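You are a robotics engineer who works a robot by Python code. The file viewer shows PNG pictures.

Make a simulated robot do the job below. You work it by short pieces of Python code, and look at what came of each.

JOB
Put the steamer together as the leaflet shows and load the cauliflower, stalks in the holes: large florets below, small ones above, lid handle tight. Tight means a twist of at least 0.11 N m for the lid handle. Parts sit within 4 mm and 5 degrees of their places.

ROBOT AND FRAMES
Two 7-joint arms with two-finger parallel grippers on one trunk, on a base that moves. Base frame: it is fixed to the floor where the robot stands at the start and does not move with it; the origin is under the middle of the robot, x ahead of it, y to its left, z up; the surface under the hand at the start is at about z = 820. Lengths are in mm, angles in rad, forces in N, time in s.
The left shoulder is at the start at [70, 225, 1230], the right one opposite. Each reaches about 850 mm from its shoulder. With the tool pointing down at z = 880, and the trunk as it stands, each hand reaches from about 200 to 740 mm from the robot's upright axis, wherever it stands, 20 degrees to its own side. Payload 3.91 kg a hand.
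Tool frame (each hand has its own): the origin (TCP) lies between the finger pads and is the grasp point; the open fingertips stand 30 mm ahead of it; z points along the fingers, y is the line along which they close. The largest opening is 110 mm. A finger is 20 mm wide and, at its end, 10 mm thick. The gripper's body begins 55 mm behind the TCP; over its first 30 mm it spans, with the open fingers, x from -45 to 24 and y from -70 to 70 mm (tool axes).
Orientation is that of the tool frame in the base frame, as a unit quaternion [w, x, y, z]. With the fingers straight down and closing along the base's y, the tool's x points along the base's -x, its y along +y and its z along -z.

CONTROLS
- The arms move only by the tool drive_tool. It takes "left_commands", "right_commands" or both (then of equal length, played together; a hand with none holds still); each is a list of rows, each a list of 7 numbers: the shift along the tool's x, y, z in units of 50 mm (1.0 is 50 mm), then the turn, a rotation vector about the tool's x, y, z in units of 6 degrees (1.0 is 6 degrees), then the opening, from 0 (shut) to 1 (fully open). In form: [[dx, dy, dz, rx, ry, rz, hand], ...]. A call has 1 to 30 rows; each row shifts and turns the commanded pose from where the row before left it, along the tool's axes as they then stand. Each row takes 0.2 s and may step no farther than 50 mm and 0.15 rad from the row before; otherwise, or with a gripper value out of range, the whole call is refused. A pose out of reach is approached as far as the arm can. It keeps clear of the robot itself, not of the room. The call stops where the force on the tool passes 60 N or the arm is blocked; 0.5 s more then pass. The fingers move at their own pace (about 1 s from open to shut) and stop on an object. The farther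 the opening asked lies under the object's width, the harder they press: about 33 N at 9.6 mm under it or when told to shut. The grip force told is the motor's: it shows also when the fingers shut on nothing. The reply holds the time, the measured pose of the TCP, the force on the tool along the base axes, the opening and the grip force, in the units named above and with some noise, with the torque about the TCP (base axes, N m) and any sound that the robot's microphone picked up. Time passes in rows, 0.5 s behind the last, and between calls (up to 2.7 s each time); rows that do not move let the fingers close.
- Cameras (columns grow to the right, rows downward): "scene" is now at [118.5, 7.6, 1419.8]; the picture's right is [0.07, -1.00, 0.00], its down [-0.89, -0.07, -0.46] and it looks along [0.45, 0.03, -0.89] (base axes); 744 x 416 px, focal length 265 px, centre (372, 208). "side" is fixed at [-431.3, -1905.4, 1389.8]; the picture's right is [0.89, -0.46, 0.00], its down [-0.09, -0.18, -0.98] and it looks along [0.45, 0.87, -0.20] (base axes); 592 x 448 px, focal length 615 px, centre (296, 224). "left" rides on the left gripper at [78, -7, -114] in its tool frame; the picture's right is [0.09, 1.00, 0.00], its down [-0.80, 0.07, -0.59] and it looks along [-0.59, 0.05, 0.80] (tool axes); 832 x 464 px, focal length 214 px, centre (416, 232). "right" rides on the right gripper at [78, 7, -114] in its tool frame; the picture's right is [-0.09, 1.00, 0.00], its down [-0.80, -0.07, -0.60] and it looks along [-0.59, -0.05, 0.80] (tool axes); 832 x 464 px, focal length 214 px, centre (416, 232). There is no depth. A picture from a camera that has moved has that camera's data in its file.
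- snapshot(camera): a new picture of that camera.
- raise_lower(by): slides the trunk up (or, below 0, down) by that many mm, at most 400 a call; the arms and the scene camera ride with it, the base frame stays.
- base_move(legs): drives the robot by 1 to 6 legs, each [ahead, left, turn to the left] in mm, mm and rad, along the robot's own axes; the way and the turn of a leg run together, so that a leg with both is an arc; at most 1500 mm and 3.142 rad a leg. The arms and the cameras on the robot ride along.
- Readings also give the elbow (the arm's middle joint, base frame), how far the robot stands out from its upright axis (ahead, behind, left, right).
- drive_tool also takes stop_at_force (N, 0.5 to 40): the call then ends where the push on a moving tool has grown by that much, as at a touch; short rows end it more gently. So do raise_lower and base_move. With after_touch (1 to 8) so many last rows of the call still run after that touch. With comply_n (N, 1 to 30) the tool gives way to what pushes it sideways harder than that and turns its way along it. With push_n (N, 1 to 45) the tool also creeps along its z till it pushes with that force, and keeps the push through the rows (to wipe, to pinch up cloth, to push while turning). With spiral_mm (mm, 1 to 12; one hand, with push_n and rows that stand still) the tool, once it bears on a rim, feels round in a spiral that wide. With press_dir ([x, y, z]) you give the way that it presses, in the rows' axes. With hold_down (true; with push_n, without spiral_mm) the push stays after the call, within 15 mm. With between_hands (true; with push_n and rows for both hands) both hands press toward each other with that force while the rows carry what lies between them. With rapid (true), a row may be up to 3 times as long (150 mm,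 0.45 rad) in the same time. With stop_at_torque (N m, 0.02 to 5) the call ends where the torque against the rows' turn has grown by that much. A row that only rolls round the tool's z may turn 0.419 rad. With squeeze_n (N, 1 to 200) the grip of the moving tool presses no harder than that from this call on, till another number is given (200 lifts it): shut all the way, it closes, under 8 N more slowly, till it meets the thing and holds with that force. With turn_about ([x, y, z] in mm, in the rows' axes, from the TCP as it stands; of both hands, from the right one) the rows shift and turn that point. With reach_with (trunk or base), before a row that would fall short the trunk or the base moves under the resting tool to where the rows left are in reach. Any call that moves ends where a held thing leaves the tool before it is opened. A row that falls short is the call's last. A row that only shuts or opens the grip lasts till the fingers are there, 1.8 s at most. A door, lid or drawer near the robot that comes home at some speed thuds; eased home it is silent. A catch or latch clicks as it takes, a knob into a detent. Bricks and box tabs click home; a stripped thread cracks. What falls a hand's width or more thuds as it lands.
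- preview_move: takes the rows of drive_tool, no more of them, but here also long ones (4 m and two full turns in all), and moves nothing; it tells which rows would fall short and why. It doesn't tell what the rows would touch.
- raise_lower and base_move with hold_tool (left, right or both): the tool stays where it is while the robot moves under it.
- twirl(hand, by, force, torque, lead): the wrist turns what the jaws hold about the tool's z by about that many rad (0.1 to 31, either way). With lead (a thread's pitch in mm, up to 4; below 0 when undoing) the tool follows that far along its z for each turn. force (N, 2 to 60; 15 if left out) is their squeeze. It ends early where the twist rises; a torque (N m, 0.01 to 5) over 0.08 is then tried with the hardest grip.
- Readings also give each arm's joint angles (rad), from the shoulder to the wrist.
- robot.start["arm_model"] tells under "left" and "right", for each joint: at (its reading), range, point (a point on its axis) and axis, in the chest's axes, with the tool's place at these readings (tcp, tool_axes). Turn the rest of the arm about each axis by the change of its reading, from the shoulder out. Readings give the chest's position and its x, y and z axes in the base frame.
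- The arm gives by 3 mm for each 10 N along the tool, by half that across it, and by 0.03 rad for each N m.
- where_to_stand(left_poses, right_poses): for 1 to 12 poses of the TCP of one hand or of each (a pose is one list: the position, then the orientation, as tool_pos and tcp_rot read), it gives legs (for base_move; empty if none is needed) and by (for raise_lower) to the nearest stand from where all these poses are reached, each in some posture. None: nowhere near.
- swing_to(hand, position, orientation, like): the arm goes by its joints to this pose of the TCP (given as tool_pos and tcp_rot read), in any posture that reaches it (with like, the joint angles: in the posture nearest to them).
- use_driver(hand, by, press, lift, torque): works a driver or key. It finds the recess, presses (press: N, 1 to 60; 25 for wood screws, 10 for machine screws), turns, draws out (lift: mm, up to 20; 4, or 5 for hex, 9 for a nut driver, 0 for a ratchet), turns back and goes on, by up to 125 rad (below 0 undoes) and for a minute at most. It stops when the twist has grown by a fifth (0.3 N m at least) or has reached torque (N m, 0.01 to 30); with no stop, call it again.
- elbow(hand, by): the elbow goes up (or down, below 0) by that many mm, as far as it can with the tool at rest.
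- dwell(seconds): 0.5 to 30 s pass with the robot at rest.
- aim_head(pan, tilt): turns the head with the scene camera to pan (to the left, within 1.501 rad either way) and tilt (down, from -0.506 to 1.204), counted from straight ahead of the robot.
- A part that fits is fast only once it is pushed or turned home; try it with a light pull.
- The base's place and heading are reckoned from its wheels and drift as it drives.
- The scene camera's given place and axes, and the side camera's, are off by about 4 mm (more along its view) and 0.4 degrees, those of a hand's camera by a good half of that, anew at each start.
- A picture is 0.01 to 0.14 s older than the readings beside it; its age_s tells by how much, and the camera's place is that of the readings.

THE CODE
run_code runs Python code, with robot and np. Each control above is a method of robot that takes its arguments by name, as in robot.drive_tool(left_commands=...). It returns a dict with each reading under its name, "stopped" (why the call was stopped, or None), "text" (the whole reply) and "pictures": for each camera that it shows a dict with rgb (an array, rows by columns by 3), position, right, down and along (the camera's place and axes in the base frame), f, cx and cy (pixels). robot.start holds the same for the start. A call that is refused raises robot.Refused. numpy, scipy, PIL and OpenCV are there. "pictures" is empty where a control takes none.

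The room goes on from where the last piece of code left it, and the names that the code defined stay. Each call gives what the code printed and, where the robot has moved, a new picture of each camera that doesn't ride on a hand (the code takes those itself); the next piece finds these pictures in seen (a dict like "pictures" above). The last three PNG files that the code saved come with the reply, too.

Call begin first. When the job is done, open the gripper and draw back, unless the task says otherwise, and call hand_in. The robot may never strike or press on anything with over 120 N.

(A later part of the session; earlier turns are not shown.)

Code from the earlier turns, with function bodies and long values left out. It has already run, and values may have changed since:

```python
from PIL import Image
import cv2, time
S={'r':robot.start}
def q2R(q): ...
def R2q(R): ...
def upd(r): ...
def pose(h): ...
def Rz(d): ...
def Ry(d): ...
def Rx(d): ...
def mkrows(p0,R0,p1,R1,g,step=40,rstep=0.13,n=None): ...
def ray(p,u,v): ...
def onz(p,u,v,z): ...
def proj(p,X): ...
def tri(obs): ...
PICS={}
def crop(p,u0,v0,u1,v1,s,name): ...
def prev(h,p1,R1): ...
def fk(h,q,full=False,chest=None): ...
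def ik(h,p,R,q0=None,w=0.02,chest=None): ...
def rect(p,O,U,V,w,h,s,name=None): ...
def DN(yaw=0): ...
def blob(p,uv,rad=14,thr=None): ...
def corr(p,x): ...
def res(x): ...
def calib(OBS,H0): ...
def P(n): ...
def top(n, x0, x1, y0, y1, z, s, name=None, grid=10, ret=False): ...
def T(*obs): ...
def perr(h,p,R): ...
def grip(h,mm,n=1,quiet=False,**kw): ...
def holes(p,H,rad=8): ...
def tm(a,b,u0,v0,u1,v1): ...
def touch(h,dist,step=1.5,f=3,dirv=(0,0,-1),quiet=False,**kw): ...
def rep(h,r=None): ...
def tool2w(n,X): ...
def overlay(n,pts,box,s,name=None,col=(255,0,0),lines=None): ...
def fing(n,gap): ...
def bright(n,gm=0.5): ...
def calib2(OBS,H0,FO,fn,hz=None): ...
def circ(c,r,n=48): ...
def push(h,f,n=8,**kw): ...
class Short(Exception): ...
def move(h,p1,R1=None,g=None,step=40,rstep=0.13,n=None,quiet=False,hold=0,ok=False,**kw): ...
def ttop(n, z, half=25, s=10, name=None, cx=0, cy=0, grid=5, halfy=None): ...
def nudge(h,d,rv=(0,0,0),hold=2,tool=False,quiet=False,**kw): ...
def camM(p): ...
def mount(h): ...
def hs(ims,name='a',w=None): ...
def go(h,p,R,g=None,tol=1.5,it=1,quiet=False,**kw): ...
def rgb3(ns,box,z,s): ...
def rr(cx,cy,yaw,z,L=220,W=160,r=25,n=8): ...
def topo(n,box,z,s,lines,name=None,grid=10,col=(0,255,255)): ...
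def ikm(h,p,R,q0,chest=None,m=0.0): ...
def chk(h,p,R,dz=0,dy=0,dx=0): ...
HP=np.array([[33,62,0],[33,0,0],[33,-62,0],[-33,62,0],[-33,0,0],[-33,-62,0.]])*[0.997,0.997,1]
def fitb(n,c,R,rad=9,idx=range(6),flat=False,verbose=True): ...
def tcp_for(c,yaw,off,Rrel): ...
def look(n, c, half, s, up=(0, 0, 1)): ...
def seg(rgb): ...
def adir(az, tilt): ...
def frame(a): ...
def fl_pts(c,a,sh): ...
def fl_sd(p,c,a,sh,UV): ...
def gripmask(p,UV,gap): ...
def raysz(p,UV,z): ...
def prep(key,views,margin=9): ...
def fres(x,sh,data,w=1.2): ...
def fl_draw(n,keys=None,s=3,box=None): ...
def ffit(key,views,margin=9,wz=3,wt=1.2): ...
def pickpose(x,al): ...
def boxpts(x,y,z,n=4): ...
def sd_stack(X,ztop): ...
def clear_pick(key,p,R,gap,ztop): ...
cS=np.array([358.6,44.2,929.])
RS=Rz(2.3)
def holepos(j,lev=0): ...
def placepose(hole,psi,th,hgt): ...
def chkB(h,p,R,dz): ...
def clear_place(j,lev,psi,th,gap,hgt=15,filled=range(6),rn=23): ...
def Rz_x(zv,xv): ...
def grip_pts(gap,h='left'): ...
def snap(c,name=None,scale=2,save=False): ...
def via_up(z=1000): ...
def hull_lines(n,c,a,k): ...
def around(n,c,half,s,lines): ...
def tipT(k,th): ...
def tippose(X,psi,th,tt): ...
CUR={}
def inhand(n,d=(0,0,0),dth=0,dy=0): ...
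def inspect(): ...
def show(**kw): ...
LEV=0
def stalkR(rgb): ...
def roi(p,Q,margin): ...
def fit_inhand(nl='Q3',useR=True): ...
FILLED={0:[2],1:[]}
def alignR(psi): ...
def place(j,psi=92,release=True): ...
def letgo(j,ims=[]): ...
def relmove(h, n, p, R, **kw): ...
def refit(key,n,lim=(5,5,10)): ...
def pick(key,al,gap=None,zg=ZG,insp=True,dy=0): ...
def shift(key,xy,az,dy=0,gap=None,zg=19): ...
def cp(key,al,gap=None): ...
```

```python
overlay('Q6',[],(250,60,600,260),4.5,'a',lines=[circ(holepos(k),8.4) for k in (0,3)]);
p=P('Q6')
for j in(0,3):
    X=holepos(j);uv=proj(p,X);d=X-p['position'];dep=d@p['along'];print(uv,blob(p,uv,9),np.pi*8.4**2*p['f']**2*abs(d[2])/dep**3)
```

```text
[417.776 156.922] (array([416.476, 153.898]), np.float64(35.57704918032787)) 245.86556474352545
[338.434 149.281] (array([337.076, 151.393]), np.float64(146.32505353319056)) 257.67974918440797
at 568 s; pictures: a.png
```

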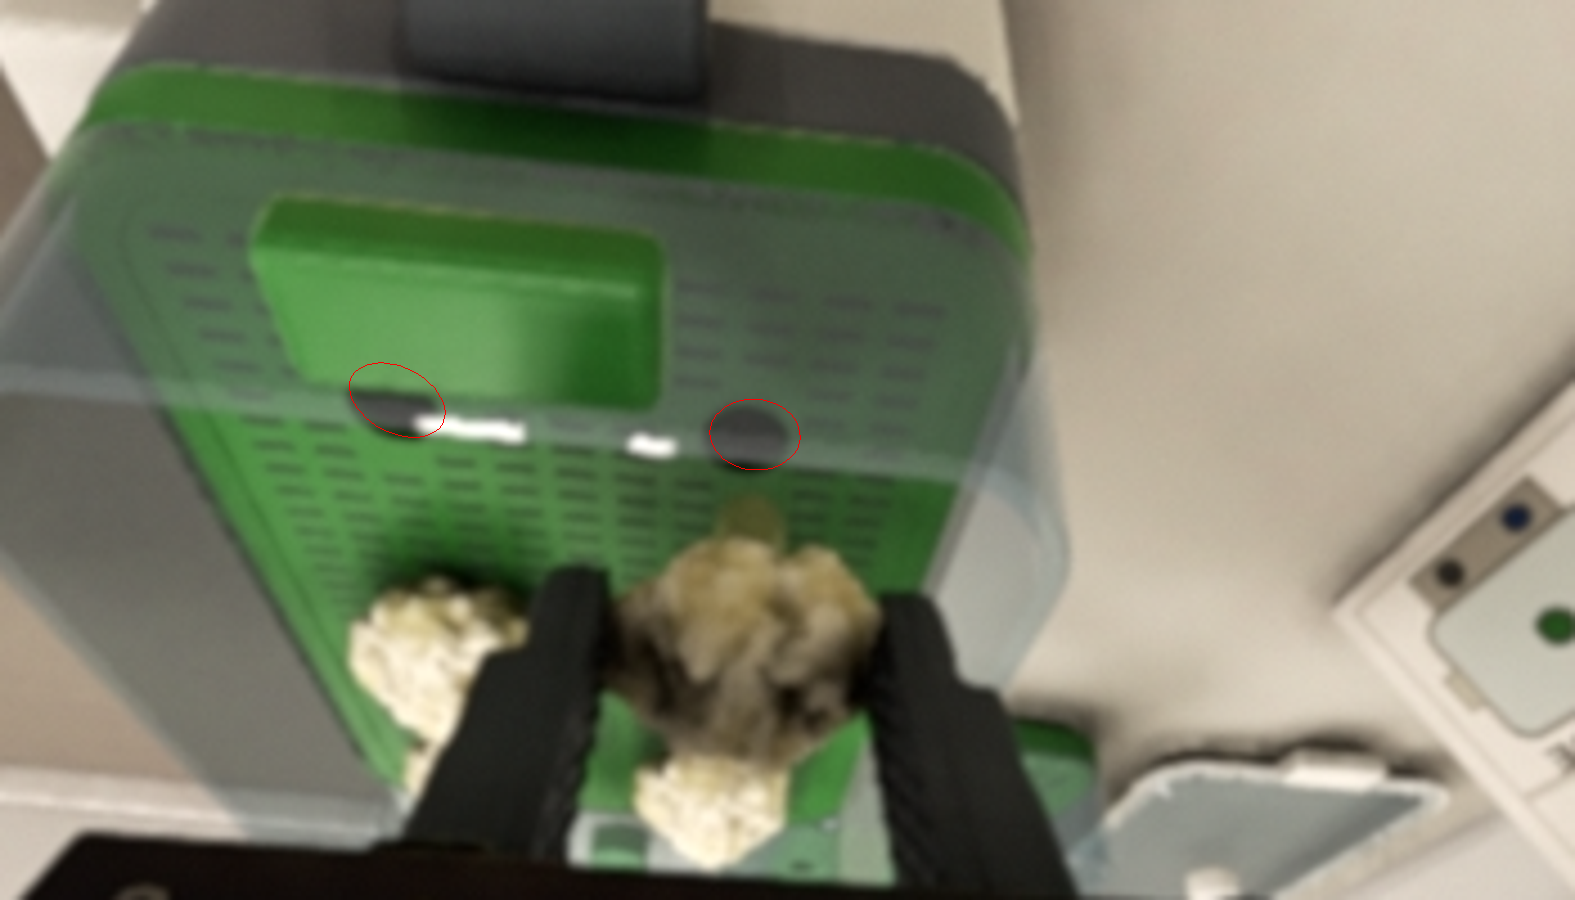

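```python
def holefind(n,X,rng=5):
    p=P(n);s=4;hw=rng+13
    im=rect(p,X+[hw,hw,0],[0,-1,0],[-1,0,0],2*hw,2*hw,s).astype(np.float32);g=(im[...,1]-0.5*(im[...,0]+im[...,2]))
    k=np.arange(-11*s,11*s+1)/s;r=np.hypot(*np.meshgrid(k,k));Tm=np.clip((r-8)/1.5+0.5,0,1).astype(np.float32);M=(r<=11).astype(np.float32)
    g=np.minimum(g,np.percentile(g,35))
    W=(Tm-(Tm*M).sum()/M.sum())*M;sc=cv2.matchTemplate(g,W,cv2.TM_CCORR);v,u=np.unravel_index(sc.argmax(),sc.shape)
    return X+[hw-(v/s+11),hw-(u/s+11),0]
print(holefind('Q6',holepos(0))-holepos(0))
for j in(1,2,4,5): print(holefind('N7',holepos(j))-holepos(j))
def place(j,psi=92,release=True,skip=False):
    tt=CUR['tt'];R=alignR(psi);H=holepos(j,LEV);empty=[k for k in range(6) if k not in FILLED[LEV]]
    p0,R0=pose('left');top_=H[2]+82
    if not skip:
        if p0[0]>480:
            move('left',[p0[0]-10,p0[1]+50,max(p0[2]+20,top_+62)],R0,quiet=True)
        move('left',H+[0,0,82]-R@tt,R,quiet=True)
        go('left',H+[0,0,20]-R@tt,R,step=15,quiet=True)
    cc,RR=cS+[0,0,67*LEV],RS
    for it in range(3):
        snap('left','Q6')
        if j in(0,3): Hh=holefind('Q6',H)
        else:
            cc2,RR2=fitb('Q6',cc,RR,idx=[k for k in empty if k==j or k not in(0,3) or j in(1,4)],flat=True,verbose=(it==0));Hh=cc2+RR2@HP[j]
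        t,Rt=PICS['Q6']['tool'];e=t+Rt@tt-Hh;print('tip-hole',e.round(1))
        if np.abs(e[:2]).max()>6: raise Short('hole far off')
        if np.hypot(*e[:2])<1.0 or it==2: break
        nudge('left',[-0.8*e[0],-0.8*e[1],0],quiet=True)
    zoff=pose('left')[0][2]-e[2]
    nudge('left',[-0.6*e[0],-0.6*e[1],5-e[2]],quiet=True,hold=1)
    r=touch('left',29,step=1,f=2.5,quiet=True);depth=zoff-pose('left')[0][2]
    print('depth %.1f'%depth,'stop' if r['stopped'] else 'no stop',r['left_wrist_force'],'heard' if 'heard' in r['text'] else '')
    snap('left','Q7');ims=[overlay('Q6',[],(350,100,480,250),3,lines=[circ(Hh,8.4)]),overlay('Q7',[],(350,100,480,250),3)]
    if depth<10: hs(ims);raise Short('not deep enough')
    if release: letgo(j,ims)
place(0,skip=True)
```

```text
[-1.75 -0.75  0.  ]
[-1.5  -1.75  0.  ]
[-1.5  -1.75  0.  ]
[-1.25 -1.75  0.  ]
[-1.   -1.25  0.  ]
tip-hole [ 1.7  0.9 19.4]
tip-hole [-0.3  2.4 21.4]
tip-hole [ 0.3 -1.4 18.9]
depth 18.4 stop [-0.1, -0.2, -0.3]
at 580 s; pictures: scene, side, b.png
```

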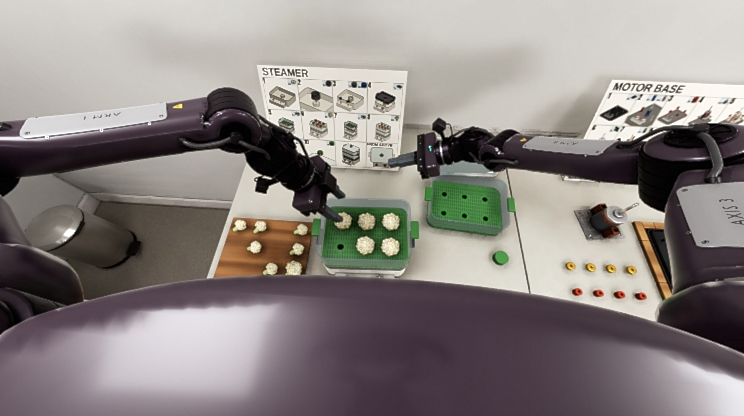

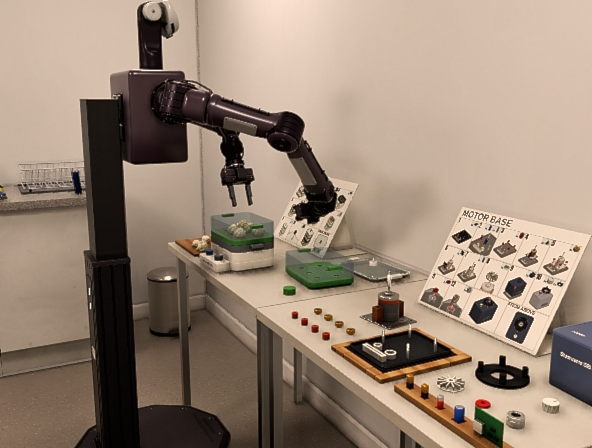

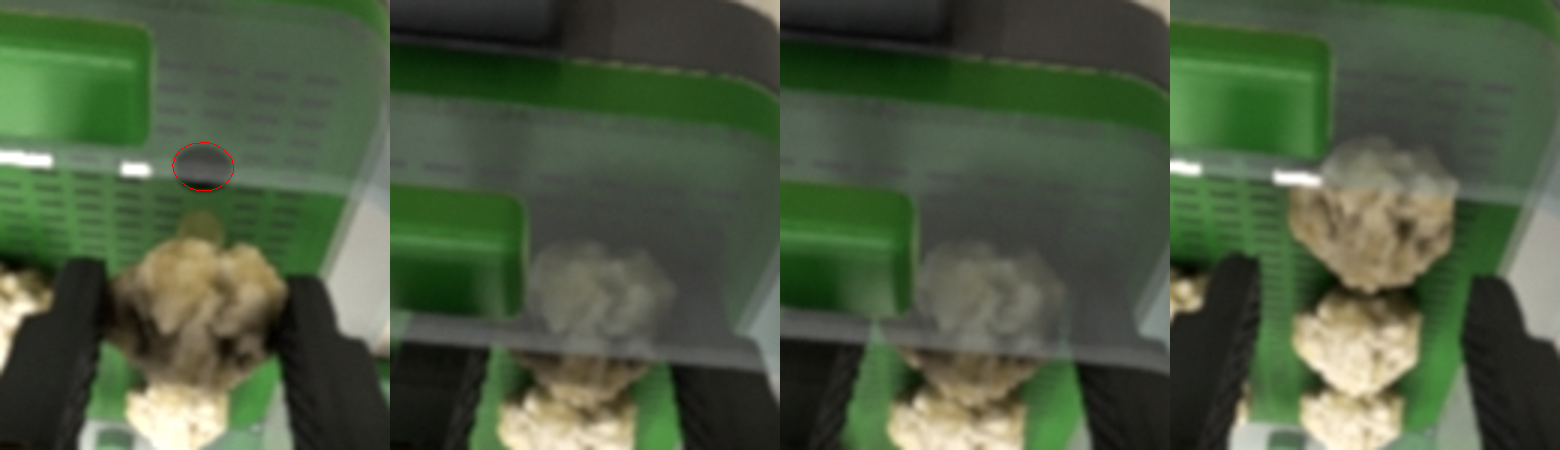

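```python
cp((2,3),0)
shift((2,3),(296,402),105,gap=54)
```

```text
(2, 3) {'stack': 26.6, 'neigh': 7.0, 'board': 13.5}
refit [-1.2 -1.6 -2.2]
refit [-0.1 -0.4 -1.5]
gap 42.1
set down dz 0.2 False
refit [ 1.  -0.7  0.4]
refit [ 0. -0.  0.]
[298.5 401.9 852.  105.5  56.5]
at 600 s; pictures: scene, side, b.png
```

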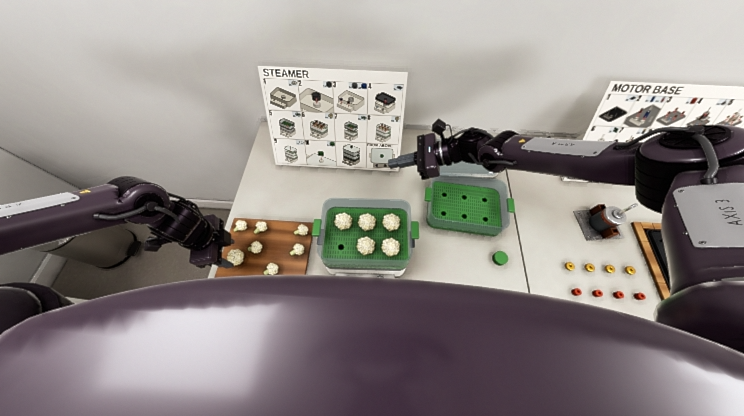

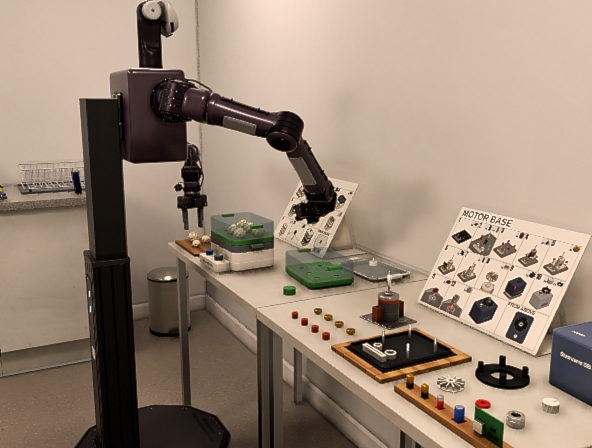

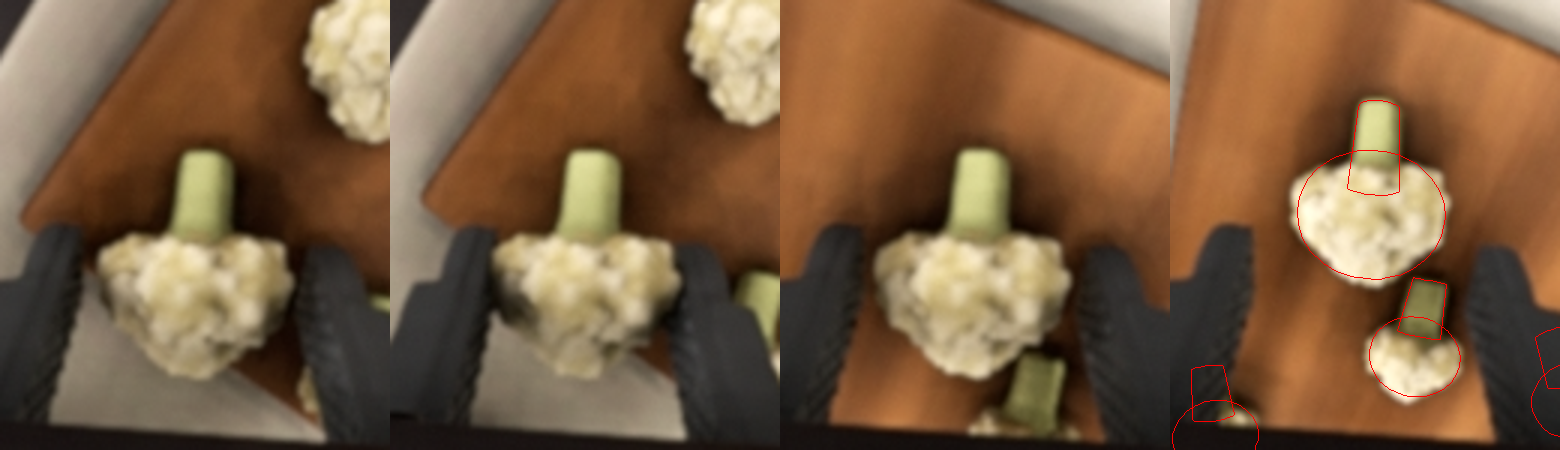

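```python
pick((2,3),32,zg=22)
```

```text
refit [-0.4  2.1  1.9]
refit [0.7 0.3 0.5]
gap 41.9
inhand [ 2.9  1.1 -1.4 -1.2 -2.3  0.   0.1  0.1] tip [15.3 -0.1 49.6] th 23.3
at 618 s; pictures: scene, side, a.png
```

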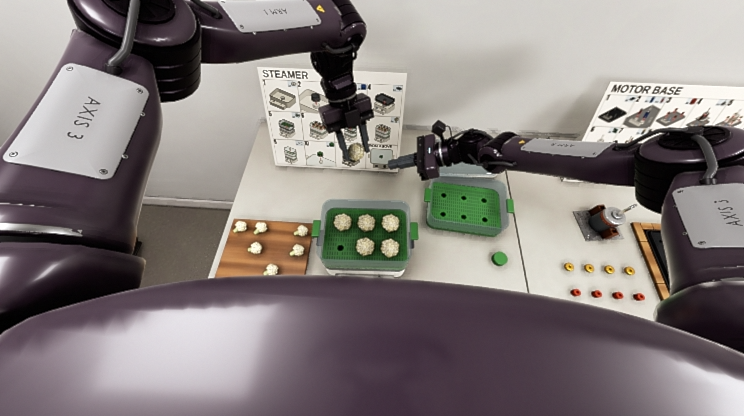

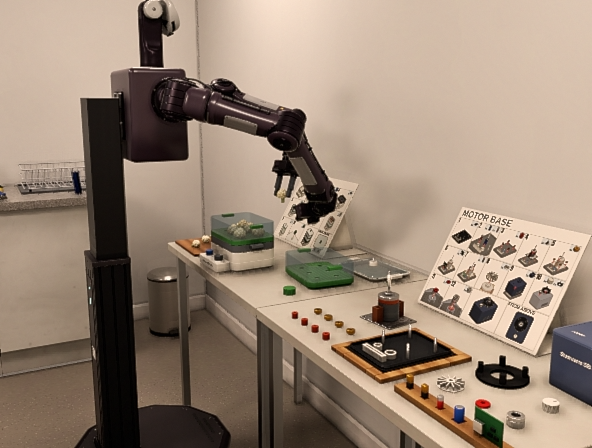

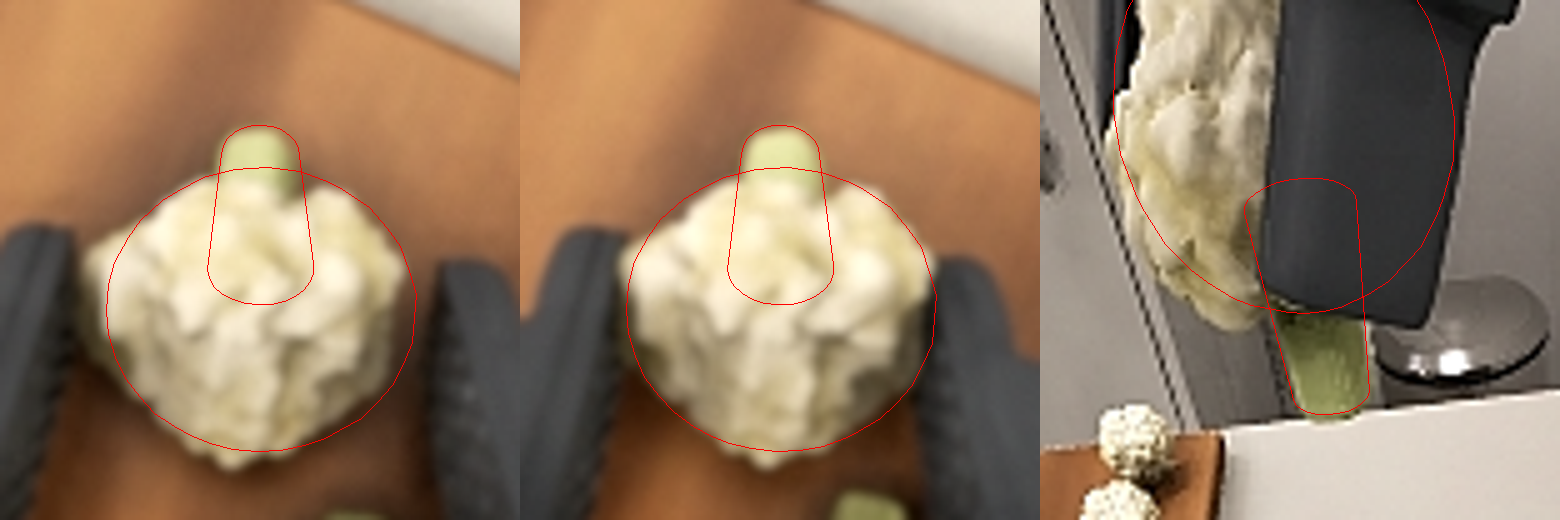

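```python
place(3)
move('left',[400,330,1060],DN(90),quiet=True)
move('right',[520,-100,1070],Rz(45)@DN(0)@Ry(30),quiet=True)
move('right',[300,44,1050],DN(2),quiet=True,hold=3,g=1);snap('right','R1',save=True)
move('right',[300,-60,1050],DN(2),quiet=True,hold=3);snap('right','R2')
move('right',[360,44,1050],DN(2),quiet=True,hold=3);snap('right','R3')
topo('R1',(265,450,-85,175),947,6,[circ(holepos(j),22) for j in range(6)]+[circ(holepos(j),1) for j in range(6)],'a');
```

```text
tip-hole [ 1.   3.4 21.1]
tip-hole [ 1.4  0.4 19.4]
tip-hole [-0.4 -2.3 16.7]
depth 16.9 stop [-0.2, -0.8, -0.5]
at 645 s; pictures: scene, side, b.png, R1.png, a.png
```

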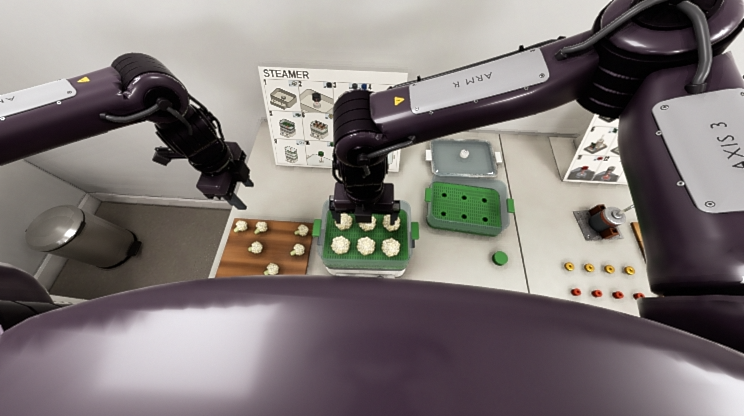

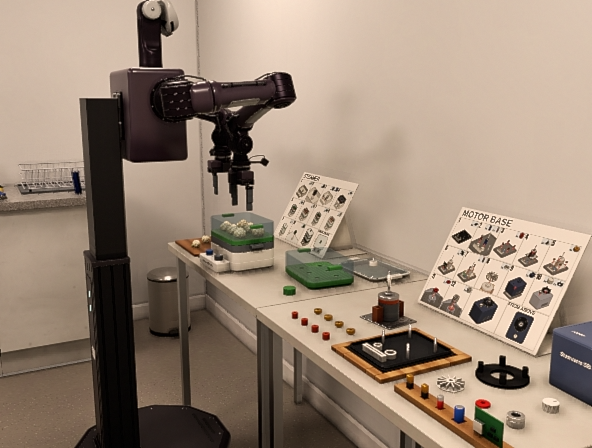

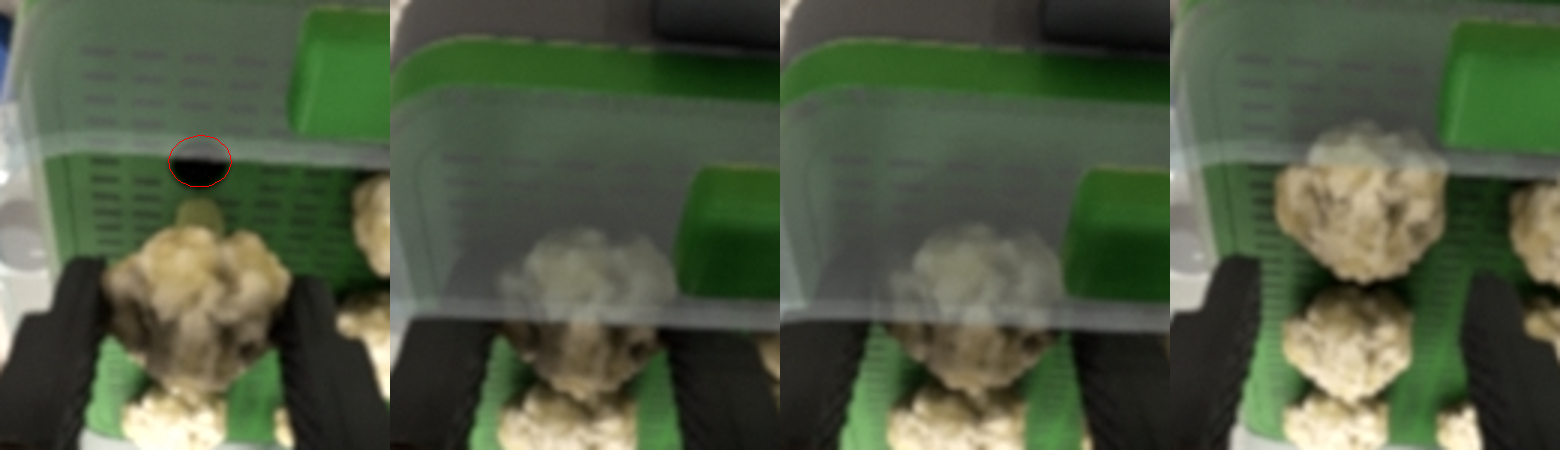

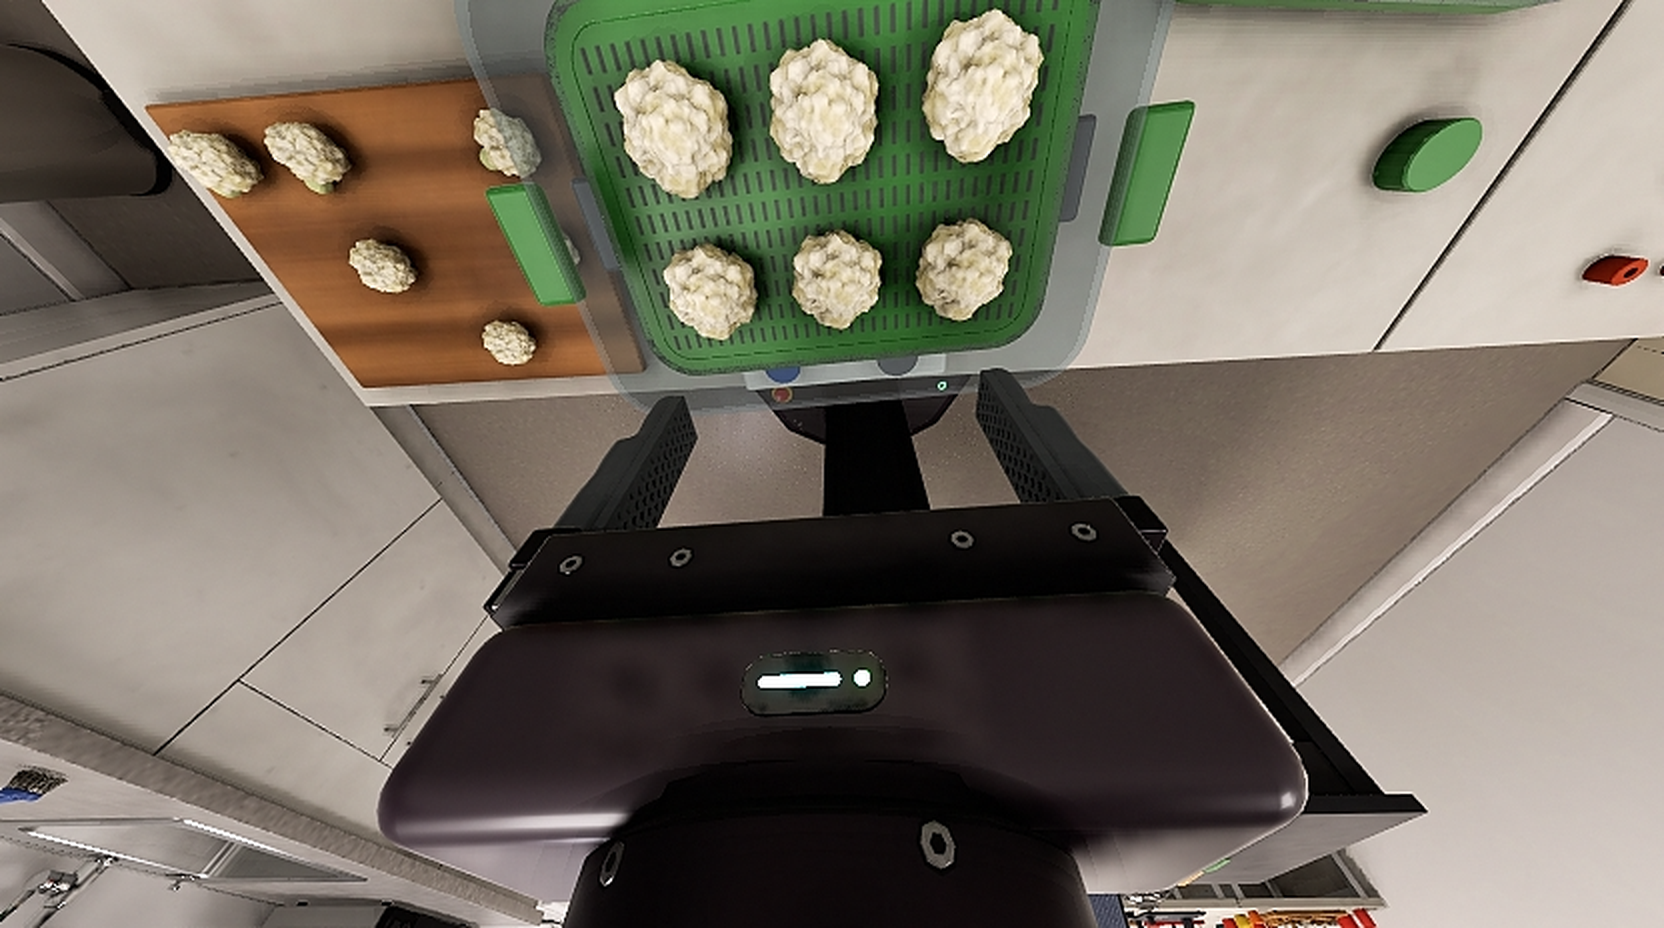

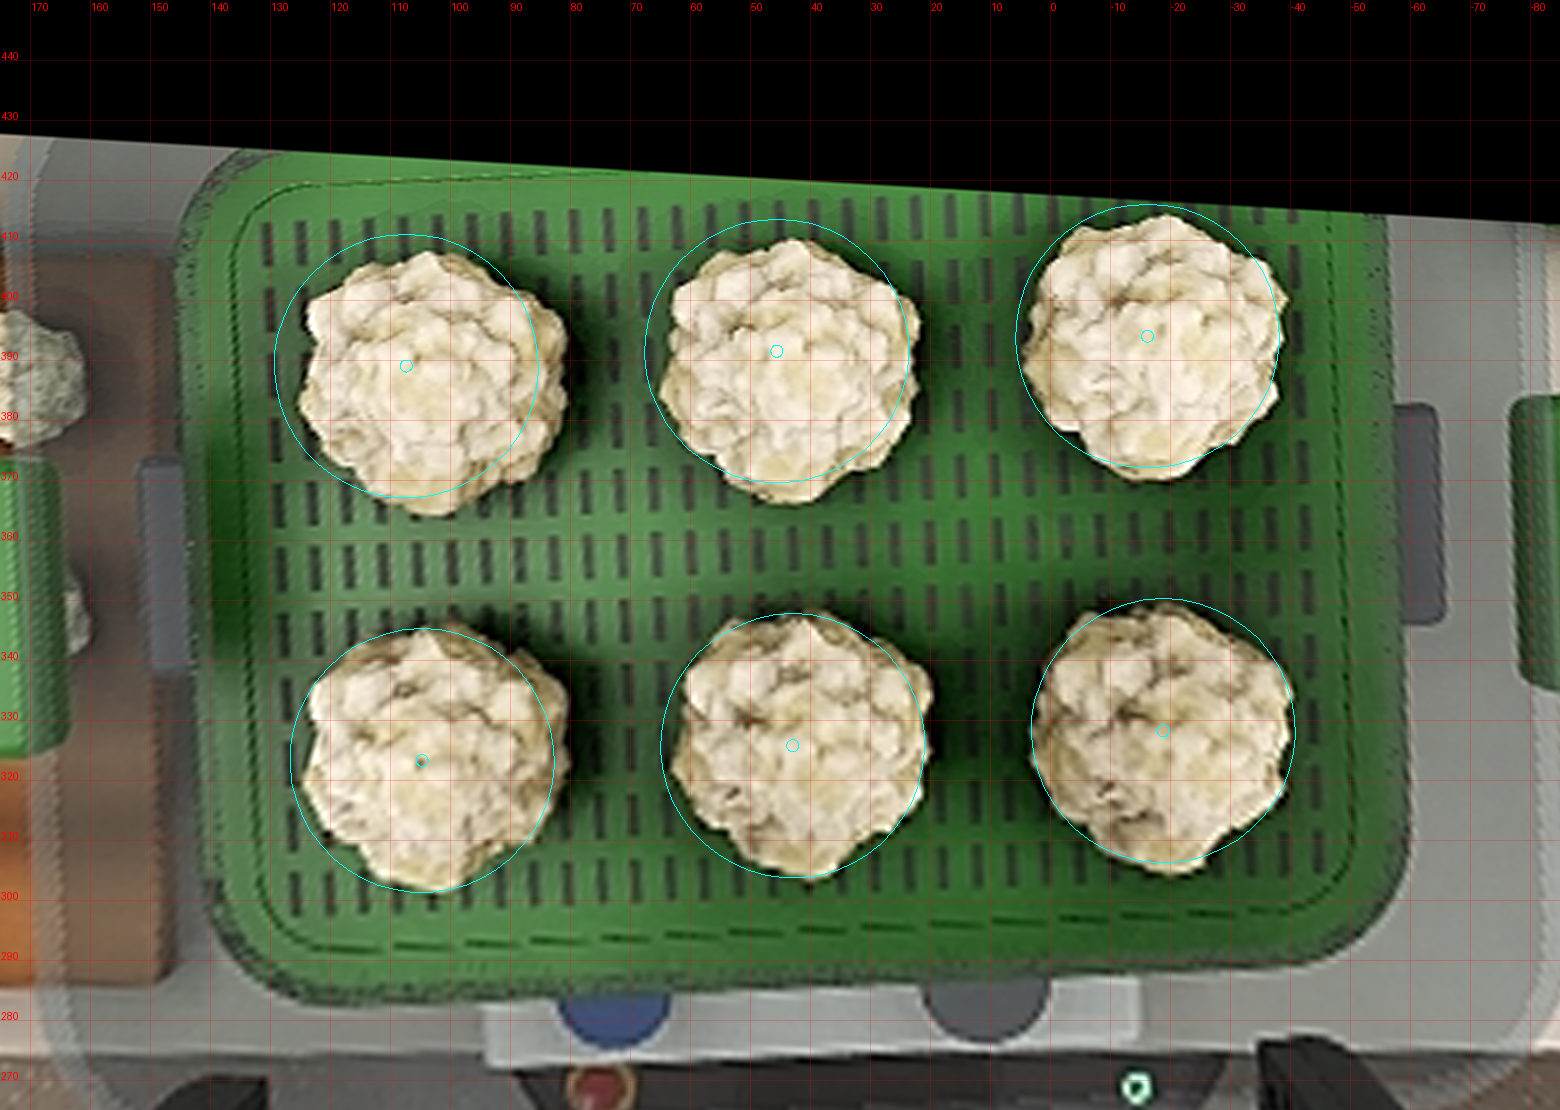

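```python
def topviews(lev,zt):
    ims=[]
    for j in(0,1,2,5,4,3):
        H=holepos(j,lev);R=DN(2.3);tp=H-R@[78.3,7,0];tp[2]=zt
        move('right',tp,R,quiet=True,hold=3);n='T%d%d'%(lev,j);snap('right',n)
    for j in range(6):
        H=holepos(j,lev);ims.append(topo('T%d%d'%(lev,j),(H[0]-32,H[0]+32,H[1]-32,H[1]+32),H[2]+10,8,[circ(H,8.4)],grid=0))
    hs(ims,'a',3)
topviews(0,1022)
move('right',[330,-150,1060],DN(40),quiet=True)
Rs=DN(90)@Ry(60)
move('right',[357,-110,950],Rs,quiet=True,hold=3,g=0) if False else None
snap('left','R4',save=True)
```

```text
Traceback (most recent call last):
  File "code93", line 10, in <module>
    topviews(0,1022)
    ~~~~~~~~^^^^^^^^
  File "code93", line 9, in topviews
    hs(ims,'a',3)
    ~~^^^^^^^^^^^
  File "code38", line 23, in hs
    Image.fromarray(np.vstack([np.hstack(ims[i:i+w]) for i in range(0,len(ims),w)])).save(name+'.png')
                    ~~~~~~~~~^^^^^^^^^^^^^^^^^^^^^^^^^^^^^^^^^^^^^^^^^^^^^^^^^^^^^^
ValueError: all the input array dimensions except for the concatenation axis must match exactly, but along dimension 1, the array at index 0 has size 1536 and the array at index 1 has size 1535
at 653 s; pictures: scene, side
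```

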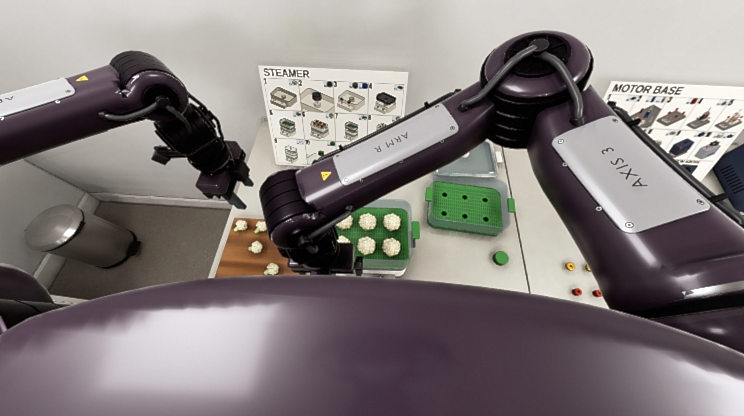

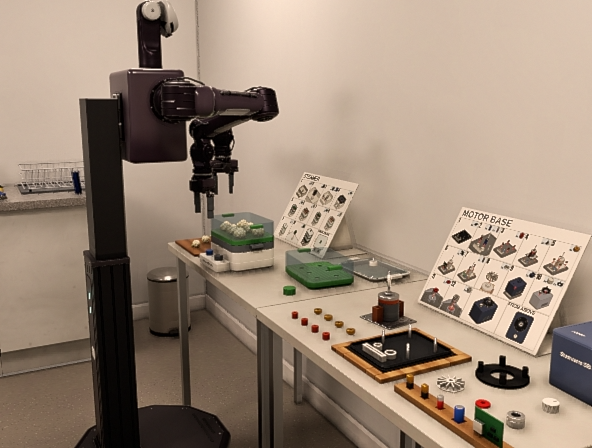

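```python
def showtop(lev):
    ims=[]
    for j in range(6):
        H=holepos(j,lev);ims.append(topo('T%d%d'%(lev,j),(H[0]-32,H[0]+32,H[1]-32,H[1]+32),H[2]+10,8,[circ(H,8.4)],grid=0).resize((512,512)))
    hs(ims,'a',3);return ims
ims=showtop(0)
def ecc(A,B,mask):
    w=np.eye(2,3,dtype=np.float32);best=None
    for ang in(-8,0,8):
        w=cv2.getRotationMatrix2D((256,256),ang,1).astype(np.float32)
        try:
            cc,w=cv2.findTransformECC(cv2.GaussianBlur(A,(0,0),8),cv2.GaussianBlur(B,(0,0),8),w,cv2.MOTION_EUCLIDEAN,(3,100,1e-5),mask,1)
            cc,w=cv2.findTransformECC(A,B,w,cv2.MOTION_EUCLIDEAN,(3,100,1e-5),mask,5)
            if best is None or cc>best[0]: best=(cc,w)
        except cv2.error: pass
    return best
G=[rect(P('T0%d'%j),holepos(j)+[32,32,10],[0,-1,0],[-1,0,0],64,64,8)[...,0].astype(np.float32) for j in range(6)]
yy,xx=np.mgrid[:512,:512];r_=np.hypot(xx-256,yy-256)/8
for j in range(6):
    cc,w=ecc(G[1],G[j],(r_<27).astype(np.uint8))
    Bw=cv2.warpAffine(G[j],w,(512,512),flags=cv2.WARP_INVERSE_MAP|cv2.INTER_LINEAR)
    hp=lambda I:I-cv2.GaussianBlur(I,(0,0),15)
    sc=cv2.matchTemplate(hp(Bw)[156:356,156:356],hp(G[1])[186:326,186:326],cv2.TM_CCOEFF_NORMED);v,u=np.unravel_index(sc.argmax(),sc.shape)
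    print(j,'cc %.2f rot %.1f'%(cc,np.degrees(np.arctan2(w[1,0],w[0,0]))),'shift',((w@[256,256,1]-256)/8).round(1),'apex vs outline mm',(u-30)/8,(v-30)/8,round(sc.max(),2))
```

```text
0 cc 0.99 rot 0.1 shift [ 0.8 -2.1] apex vs outline mm -0.25 0.0 0.94
1 cc 1.00 rot -0.0 shift [-0. -0.] apex vs outline mm 0.0 0.0 1.0
2 cc 0.99 rot 0.3 shift [ 1.7 -1.5] apex vs outline mm -0.5 -0.25 0.93
3 cc 0.99 rot -0.9 shift [ 0.8 -2.6] apex vs outline mm -0.25 -0.375 0.95
4 cc 0.99 rot -0.6 shift [-0.3 -1.8] apex vs outline mm -0.25 -0.25 0.91
5 cc 0.99 rot 0.1 shift [ 1.  -0.5] apex vs outline mm -0.125 -0.25 0.91
at 653 s; pictures: a.png
```

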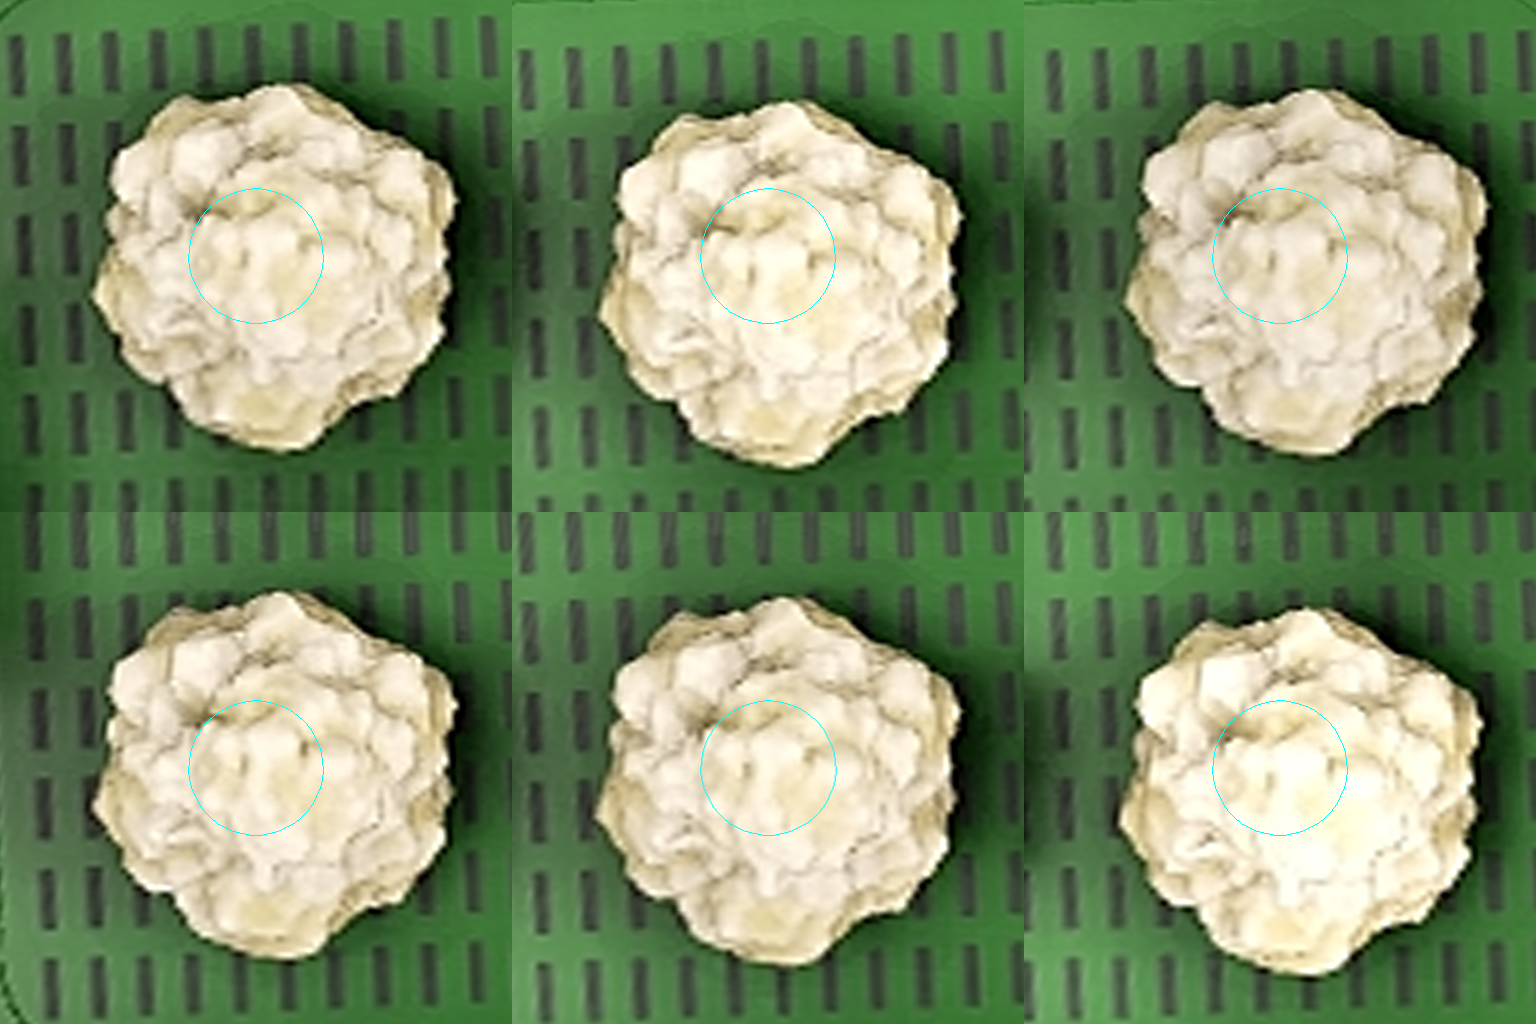

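```python
print(pose('left')); print(pose('right'))
```

```text
(array([ 400.3,  328.6, 1056.5]), array([[-0.003,  1.   , -0.004],
       [ 1.   ,  0.003, -0.004],
       [-0.004, -0.004, -1.   ]]))
(array([ 244.3,  110.5, 1021.9]), array([[ 0.999,  0.04 ,  0.   ],
       [ 0.04 , -0.999,  0.   ],
       [ 0.   ,  0.   , -1.   ]]))
at 653 s; pictures: none, as the robot has not moved
```

```python
snap('scene','s',save=True);snap('side','sd',save=True)
print(S['r']['text'])
```

```text
clock: 653.5
left_tool_pos: [400.3, 328.6, 1056.5]
left_tcp_rot: [0.0, 0.706, 0.708, -0.003]
left_wrist_force: [-0.3, -0.2, 0.0]
left_mean force: [-0.13, -0.27, -0.04]
left_torque: [-0.05, 0.0, 0.01]
left_finger_gap: 50.0
left_grasp_force: 0.1
left_joint angles: [1.611, 1.26, -1.827, 1.997, -1.365, -0.077, 0.728]
left_elbow: [180.1, 503.6, 1384.5]
right_tool_pos: [244.3, 110.5, 1021.9]
right_tcp_rot: [0.0, 1.0, 0.02, 0.0]
right_wrist_force: [-0.1, 0.8, 0.3]
right_mean force: [-0.14, 0.38, 0.26]
right_torque: [0.0, 0.0, -0.01]
right_finger_gap: 109.7
right_grasp_force: 0.0
right_joint angles: [1.553, -0.229, -1.885, 1.819, -1.274, -0.094, 0.424]
right_elbow: [356.9, -138.4, 1372.3]
right joints allow a turn about the tool's z of: [2.618, -1.92]
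trunk travel left (down, up): [-877.0, 63.0]
robot x, y, heading: [1.2, 3.0, -0.006]
stands out: [459.0, 265.0, 579.0, 288.0]
chest position: [4.3, 3.8, 1383.4]
chest axes: [[1.0, 0.0001, -0.0034], [-0.0001, 1.0, -0.0025], [0.0034, 0.0025, 1.0]]
head pan, tilt: [0.072, 1.094]
at 653 s; pictures: s.png, sd.png
```

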